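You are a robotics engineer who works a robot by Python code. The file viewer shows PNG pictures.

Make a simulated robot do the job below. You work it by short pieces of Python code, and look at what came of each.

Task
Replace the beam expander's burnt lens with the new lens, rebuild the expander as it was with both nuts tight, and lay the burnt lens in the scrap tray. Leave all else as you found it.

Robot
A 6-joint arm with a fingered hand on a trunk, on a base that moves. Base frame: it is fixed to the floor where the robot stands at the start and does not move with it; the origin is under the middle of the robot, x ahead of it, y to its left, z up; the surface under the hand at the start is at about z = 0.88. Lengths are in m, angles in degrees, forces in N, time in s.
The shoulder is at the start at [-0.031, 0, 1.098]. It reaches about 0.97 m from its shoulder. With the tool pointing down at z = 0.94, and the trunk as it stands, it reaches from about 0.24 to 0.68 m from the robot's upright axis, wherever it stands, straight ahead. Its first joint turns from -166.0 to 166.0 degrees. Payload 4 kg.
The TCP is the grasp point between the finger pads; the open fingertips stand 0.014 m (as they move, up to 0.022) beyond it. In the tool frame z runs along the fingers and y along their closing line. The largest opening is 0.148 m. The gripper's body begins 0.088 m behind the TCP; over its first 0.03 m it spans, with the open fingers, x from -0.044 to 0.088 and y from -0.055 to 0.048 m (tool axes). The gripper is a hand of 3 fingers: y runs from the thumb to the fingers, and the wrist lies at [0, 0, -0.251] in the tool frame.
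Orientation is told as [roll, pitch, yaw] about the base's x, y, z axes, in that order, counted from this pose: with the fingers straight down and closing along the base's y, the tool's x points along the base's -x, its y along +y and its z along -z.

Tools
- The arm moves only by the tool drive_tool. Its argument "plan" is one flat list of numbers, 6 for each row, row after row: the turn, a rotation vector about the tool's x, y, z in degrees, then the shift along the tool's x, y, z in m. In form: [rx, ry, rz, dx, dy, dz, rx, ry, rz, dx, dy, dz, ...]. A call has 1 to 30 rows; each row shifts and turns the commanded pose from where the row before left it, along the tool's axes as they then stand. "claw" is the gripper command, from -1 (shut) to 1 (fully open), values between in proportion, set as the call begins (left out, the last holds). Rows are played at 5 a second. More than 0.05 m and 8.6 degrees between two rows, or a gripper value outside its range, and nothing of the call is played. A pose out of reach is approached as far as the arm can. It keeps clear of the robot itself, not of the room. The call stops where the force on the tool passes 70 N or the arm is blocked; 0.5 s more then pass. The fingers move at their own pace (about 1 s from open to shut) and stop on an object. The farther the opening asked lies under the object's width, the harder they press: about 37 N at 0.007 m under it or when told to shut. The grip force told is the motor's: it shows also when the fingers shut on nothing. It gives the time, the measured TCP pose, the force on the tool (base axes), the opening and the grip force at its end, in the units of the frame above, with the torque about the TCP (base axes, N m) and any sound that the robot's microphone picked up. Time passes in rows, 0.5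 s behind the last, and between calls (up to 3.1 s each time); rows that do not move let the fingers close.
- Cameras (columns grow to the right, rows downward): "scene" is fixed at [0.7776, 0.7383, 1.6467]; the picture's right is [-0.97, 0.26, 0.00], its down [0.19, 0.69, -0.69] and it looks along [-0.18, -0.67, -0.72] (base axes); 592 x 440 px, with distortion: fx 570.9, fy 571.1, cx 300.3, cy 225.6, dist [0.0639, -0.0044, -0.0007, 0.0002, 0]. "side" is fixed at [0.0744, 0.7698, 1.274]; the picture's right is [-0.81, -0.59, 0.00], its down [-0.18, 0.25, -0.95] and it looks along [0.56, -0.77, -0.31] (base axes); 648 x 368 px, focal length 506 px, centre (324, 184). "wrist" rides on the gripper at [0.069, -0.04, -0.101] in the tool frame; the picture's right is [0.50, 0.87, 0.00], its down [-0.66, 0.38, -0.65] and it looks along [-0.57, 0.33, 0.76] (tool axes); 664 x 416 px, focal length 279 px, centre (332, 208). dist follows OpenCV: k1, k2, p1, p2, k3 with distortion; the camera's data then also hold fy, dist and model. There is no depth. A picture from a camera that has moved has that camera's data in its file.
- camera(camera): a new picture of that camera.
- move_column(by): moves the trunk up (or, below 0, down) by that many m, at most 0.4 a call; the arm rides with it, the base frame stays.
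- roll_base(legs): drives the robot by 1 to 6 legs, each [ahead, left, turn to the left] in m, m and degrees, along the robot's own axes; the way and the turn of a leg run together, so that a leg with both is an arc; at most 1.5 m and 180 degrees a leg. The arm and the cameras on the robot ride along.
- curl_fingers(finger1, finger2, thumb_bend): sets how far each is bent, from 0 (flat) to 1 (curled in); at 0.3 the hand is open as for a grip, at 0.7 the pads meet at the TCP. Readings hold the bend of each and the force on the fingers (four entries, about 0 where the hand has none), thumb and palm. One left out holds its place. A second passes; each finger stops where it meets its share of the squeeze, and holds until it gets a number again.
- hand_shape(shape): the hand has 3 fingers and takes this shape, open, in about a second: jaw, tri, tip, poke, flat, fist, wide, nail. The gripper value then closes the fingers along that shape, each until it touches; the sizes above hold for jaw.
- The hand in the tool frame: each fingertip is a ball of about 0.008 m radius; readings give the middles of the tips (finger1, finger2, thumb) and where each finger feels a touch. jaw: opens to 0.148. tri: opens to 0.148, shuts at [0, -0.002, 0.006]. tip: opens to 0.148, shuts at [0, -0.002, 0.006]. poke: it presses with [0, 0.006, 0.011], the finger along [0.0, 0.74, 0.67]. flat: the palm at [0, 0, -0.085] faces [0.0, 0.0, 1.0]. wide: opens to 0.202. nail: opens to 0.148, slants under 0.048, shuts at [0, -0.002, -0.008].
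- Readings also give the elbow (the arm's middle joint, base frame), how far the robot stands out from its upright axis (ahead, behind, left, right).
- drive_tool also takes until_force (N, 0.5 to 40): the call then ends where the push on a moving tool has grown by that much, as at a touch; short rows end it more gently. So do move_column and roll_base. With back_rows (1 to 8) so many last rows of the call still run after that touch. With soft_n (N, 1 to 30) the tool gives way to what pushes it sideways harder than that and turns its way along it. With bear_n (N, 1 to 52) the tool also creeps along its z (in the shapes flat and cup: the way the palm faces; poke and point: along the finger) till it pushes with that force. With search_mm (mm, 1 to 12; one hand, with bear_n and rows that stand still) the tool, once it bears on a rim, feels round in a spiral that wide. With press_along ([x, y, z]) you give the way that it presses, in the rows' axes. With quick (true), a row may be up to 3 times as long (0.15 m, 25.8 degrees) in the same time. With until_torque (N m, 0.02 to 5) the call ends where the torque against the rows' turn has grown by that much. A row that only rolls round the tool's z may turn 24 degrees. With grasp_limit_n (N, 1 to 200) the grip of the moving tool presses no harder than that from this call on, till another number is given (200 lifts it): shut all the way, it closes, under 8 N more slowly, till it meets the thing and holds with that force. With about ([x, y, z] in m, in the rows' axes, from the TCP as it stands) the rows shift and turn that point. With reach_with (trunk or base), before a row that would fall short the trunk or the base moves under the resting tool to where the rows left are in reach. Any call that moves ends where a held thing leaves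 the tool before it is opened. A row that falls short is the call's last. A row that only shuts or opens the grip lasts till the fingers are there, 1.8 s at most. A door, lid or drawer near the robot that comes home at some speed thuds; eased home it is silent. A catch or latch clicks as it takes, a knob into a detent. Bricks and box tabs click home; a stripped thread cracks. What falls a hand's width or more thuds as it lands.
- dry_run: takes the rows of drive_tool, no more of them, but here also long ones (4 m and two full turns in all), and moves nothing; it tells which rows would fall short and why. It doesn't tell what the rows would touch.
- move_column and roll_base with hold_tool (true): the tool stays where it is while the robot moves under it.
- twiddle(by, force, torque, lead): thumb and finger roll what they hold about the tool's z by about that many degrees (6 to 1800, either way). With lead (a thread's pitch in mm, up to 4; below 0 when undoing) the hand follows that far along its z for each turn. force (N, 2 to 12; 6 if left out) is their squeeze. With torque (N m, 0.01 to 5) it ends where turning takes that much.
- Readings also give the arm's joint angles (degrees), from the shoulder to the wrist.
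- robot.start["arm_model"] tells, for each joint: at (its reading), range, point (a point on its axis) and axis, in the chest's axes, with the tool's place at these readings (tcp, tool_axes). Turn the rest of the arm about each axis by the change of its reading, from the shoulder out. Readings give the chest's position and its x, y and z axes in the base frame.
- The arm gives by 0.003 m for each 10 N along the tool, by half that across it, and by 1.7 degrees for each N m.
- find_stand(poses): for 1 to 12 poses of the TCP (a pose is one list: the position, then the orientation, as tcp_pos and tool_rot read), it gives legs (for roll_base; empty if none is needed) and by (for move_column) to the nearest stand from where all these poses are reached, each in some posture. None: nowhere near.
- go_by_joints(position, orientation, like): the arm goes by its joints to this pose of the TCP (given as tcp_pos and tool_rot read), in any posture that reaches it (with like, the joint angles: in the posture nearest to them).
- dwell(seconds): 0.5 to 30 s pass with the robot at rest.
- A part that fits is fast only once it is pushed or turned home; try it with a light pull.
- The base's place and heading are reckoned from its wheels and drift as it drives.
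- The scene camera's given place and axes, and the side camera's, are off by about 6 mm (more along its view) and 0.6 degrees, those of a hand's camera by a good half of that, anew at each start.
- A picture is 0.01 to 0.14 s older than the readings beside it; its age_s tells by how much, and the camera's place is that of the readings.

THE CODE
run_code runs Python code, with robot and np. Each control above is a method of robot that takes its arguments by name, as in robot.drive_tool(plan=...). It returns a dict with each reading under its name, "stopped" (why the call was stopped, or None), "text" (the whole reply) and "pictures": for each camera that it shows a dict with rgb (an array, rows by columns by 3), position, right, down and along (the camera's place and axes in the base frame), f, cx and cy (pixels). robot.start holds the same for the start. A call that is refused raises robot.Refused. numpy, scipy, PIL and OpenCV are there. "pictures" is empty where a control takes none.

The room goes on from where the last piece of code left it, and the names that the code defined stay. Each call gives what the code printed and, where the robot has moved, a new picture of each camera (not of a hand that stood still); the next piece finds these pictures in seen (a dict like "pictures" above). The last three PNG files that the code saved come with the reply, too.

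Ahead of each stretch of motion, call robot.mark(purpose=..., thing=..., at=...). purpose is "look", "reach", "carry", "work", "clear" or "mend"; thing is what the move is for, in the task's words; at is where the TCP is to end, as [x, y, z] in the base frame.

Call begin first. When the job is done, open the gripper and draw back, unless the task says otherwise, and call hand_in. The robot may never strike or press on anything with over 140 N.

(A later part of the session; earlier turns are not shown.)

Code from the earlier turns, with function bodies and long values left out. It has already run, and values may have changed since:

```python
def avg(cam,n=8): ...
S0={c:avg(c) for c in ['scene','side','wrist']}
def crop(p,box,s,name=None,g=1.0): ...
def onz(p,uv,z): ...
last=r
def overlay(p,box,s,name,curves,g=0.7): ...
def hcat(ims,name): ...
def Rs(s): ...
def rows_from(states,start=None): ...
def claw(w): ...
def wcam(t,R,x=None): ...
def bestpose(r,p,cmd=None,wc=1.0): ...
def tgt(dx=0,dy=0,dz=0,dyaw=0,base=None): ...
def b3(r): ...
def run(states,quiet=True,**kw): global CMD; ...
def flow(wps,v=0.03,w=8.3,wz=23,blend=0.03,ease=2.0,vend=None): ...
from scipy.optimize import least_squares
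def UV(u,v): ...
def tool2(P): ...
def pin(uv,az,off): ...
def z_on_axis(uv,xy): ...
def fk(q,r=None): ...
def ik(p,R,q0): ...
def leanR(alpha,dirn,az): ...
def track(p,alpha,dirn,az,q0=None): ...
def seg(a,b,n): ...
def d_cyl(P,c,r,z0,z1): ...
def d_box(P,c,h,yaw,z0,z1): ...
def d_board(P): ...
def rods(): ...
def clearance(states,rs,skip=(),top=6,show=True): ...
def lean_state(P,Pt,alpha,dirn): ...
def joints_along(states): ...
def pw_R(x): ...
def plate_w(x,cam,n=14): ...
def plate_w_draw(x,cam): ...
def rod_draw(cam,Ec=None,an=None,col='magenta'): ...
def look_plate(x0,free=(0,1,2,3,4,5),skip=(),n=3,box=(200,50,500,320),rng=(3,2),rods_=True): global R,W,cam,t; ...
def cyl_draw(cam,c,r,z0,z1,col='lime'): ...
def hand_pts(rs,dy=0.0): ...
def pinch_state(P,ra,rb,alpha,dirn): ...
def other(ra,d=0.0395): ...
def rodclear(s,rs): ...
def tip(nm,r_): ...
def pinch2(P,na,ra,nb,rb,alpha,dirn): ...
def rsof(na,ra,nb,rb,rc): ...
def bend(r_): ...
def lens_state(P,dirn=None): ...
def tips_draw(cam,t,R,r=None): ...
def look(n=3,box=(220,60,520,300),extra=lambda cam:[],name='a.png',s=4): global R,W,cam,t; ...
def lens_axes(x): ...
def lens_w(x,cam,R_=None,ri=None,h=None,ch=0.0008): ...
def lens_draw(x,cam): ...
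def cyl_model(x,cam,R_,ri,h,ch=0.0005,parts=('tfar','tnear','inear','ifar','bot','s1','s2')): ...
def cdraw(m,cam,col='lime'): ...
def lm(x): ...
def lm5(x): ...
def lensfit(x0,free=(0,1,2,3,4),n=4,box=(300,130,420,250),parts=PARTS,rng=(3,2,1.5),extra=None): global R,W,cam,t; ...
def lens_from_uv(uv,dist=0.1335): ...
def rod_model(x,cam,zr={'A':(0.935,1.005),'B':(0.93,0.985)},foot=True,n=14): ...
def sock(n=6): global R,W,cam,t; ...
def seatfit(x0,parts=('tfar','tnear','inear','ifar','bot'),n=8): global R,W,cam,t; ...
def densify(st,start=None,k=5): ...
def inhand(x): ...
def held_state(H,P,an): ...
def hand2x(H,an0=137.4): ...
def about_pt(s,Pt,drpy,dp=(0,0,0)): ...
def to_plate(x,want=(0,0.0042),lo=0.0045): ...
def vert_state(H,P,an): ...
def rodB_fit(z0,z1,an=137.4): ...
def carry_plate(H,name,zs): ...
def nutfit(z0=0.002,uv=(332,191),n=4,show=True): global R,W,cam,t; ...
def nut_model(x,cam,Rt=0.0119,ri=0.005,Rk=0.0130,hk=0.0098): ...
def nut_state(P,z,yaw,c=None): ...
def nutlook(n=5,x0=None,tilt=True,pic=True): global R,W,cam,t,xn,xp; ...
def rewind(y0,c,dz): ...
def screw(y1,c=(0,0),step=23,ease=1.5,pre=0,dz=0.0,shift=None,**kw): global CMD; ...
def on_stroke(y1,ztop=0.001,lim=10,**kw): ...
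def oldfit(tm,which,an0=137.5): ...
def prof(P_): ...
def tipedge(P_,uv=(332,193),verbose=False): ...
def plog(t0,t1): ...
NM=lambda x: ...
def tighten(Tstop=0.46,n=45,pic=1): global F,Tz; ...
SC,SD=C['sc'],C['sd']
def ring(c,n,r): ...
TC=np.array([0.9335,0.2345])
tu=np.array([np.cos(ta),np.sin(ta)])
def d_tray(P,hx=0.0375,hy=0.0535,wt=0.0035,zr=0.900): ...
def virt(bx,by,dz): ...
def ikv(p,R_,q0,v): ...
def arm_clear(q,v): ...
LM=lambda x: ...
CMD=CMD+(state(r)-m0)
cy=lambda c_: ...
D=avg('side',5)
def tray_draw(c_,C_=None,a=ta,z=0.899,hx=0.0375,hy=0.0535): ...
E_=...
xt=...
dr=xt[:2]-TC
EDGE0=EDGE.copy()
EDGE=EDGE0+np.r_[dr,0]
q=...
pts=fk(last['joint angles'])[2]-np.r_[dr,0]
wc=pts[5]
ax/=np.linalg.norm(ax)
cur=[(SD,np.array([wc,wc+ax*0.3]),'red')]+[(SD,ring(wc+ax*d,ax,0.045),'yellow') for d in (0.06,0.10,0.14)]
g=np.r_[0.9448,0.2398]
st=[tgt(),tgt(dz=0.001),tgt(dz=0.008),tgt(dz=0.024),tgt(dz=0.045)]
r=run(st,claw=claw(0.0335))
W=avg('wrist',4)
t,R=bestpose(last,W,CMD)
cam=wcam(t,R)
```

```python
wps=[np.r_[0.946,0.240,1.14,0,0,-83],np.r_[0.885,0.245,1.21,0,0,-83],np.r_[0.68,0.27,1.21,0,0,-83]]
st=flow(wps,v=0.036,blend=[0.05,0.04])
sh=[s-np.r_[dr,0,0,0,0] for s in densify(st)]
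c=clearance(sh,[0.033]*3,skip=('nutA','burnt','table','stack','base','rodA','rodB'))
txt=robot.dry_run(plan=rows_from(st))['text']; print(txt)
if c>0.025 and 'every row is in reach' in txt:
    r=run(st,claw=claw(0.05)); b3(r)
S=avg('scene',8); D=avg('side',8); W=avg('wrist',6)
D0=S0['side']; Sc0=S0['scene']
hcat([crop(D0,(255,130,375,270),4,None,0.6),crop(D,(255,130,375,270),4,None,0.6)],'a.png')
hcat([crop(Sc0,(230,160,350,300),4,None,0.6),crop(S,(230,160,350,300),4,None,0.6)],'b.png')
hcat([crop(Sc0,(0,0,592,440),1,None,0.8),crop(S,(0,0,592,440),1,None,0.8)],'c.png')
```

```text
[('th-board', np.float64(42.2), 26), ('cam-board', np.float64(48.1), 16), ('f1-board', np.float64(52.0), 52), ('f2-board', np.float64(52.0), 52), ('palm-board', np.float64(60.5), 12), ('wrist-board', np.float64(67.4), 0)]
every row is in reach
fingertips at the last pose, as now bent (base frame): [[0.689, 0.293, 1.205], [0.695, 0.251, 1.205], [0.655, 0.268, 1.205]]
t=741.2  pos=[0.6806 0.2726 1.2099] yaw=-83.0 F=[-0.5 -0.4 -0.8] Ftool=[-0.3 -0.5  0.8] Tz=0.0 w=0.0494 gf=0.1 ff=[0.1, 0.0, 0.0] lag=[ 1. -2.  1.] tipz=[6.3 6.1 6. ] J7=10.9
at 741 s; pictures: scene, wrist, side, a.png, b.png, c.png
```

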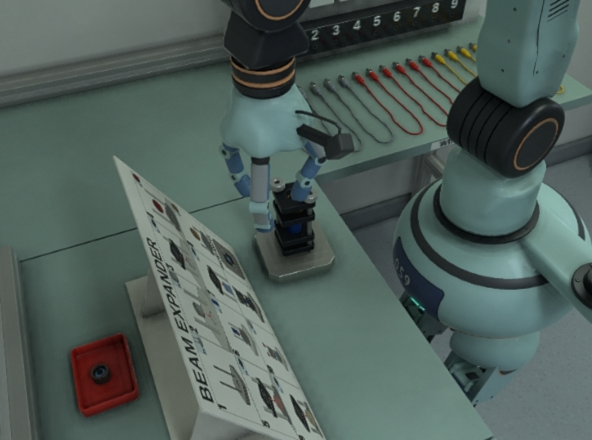

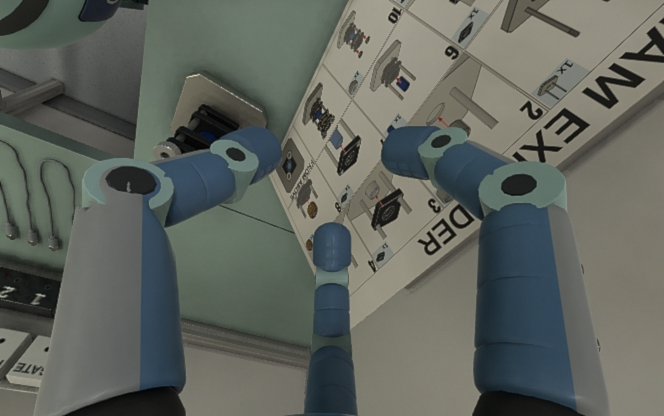

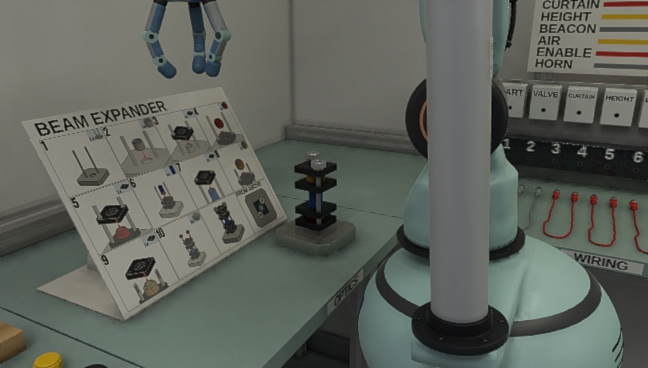

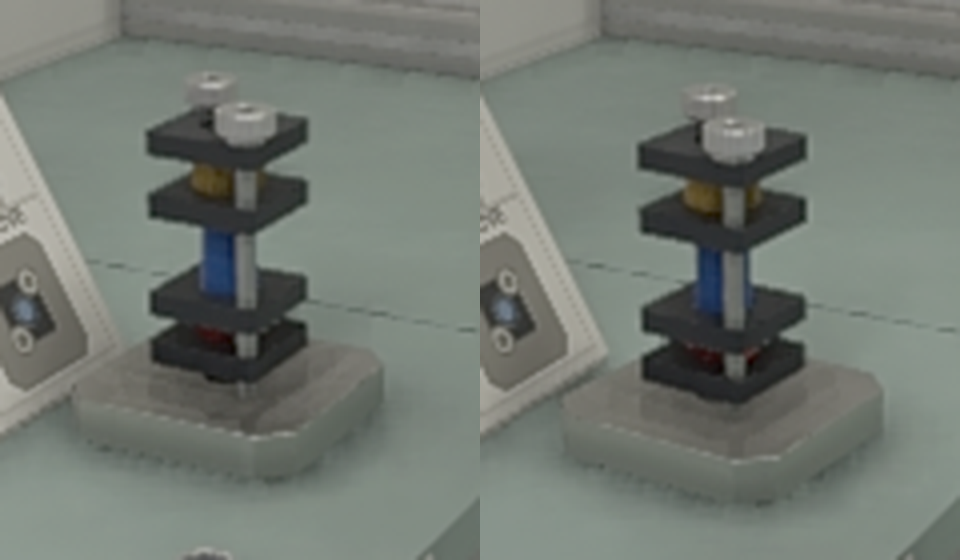

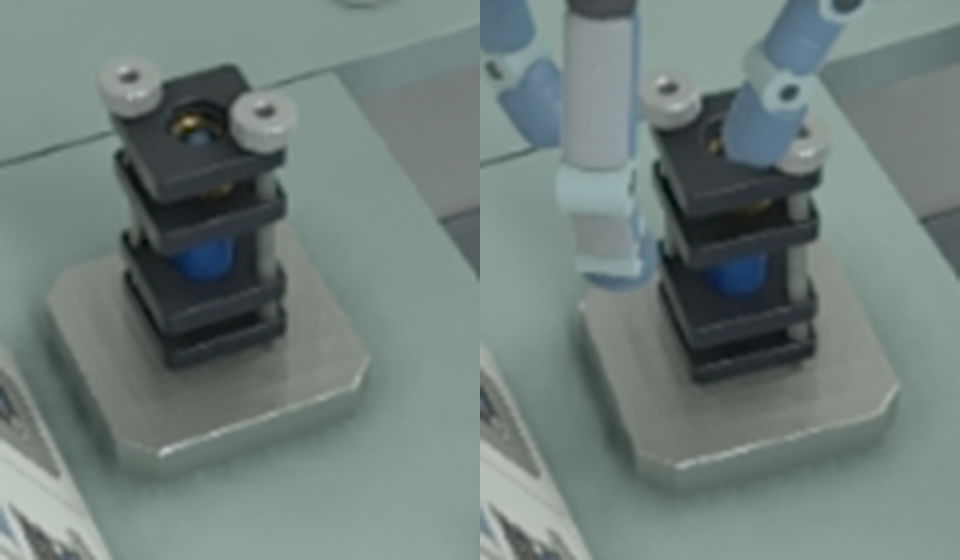

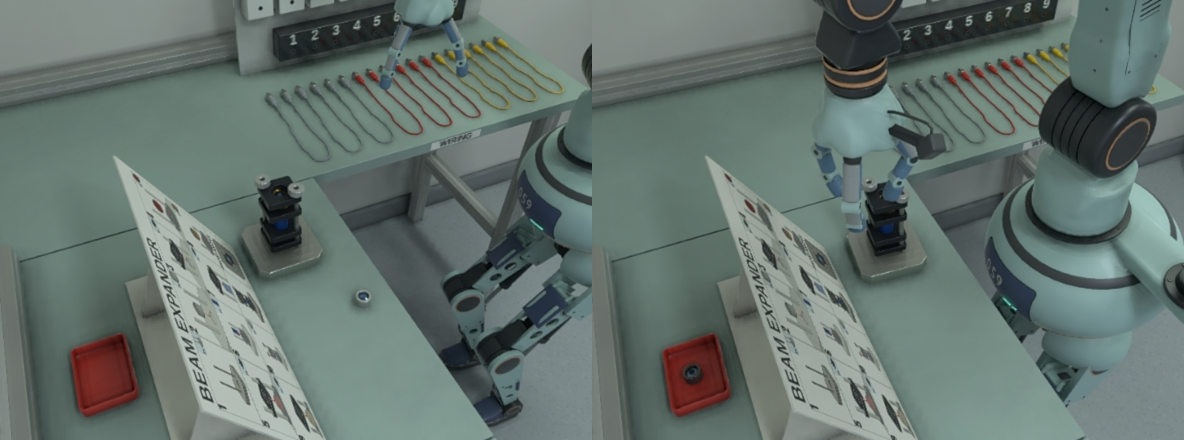

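Request:
hand_in()

```text
Handed in.
```

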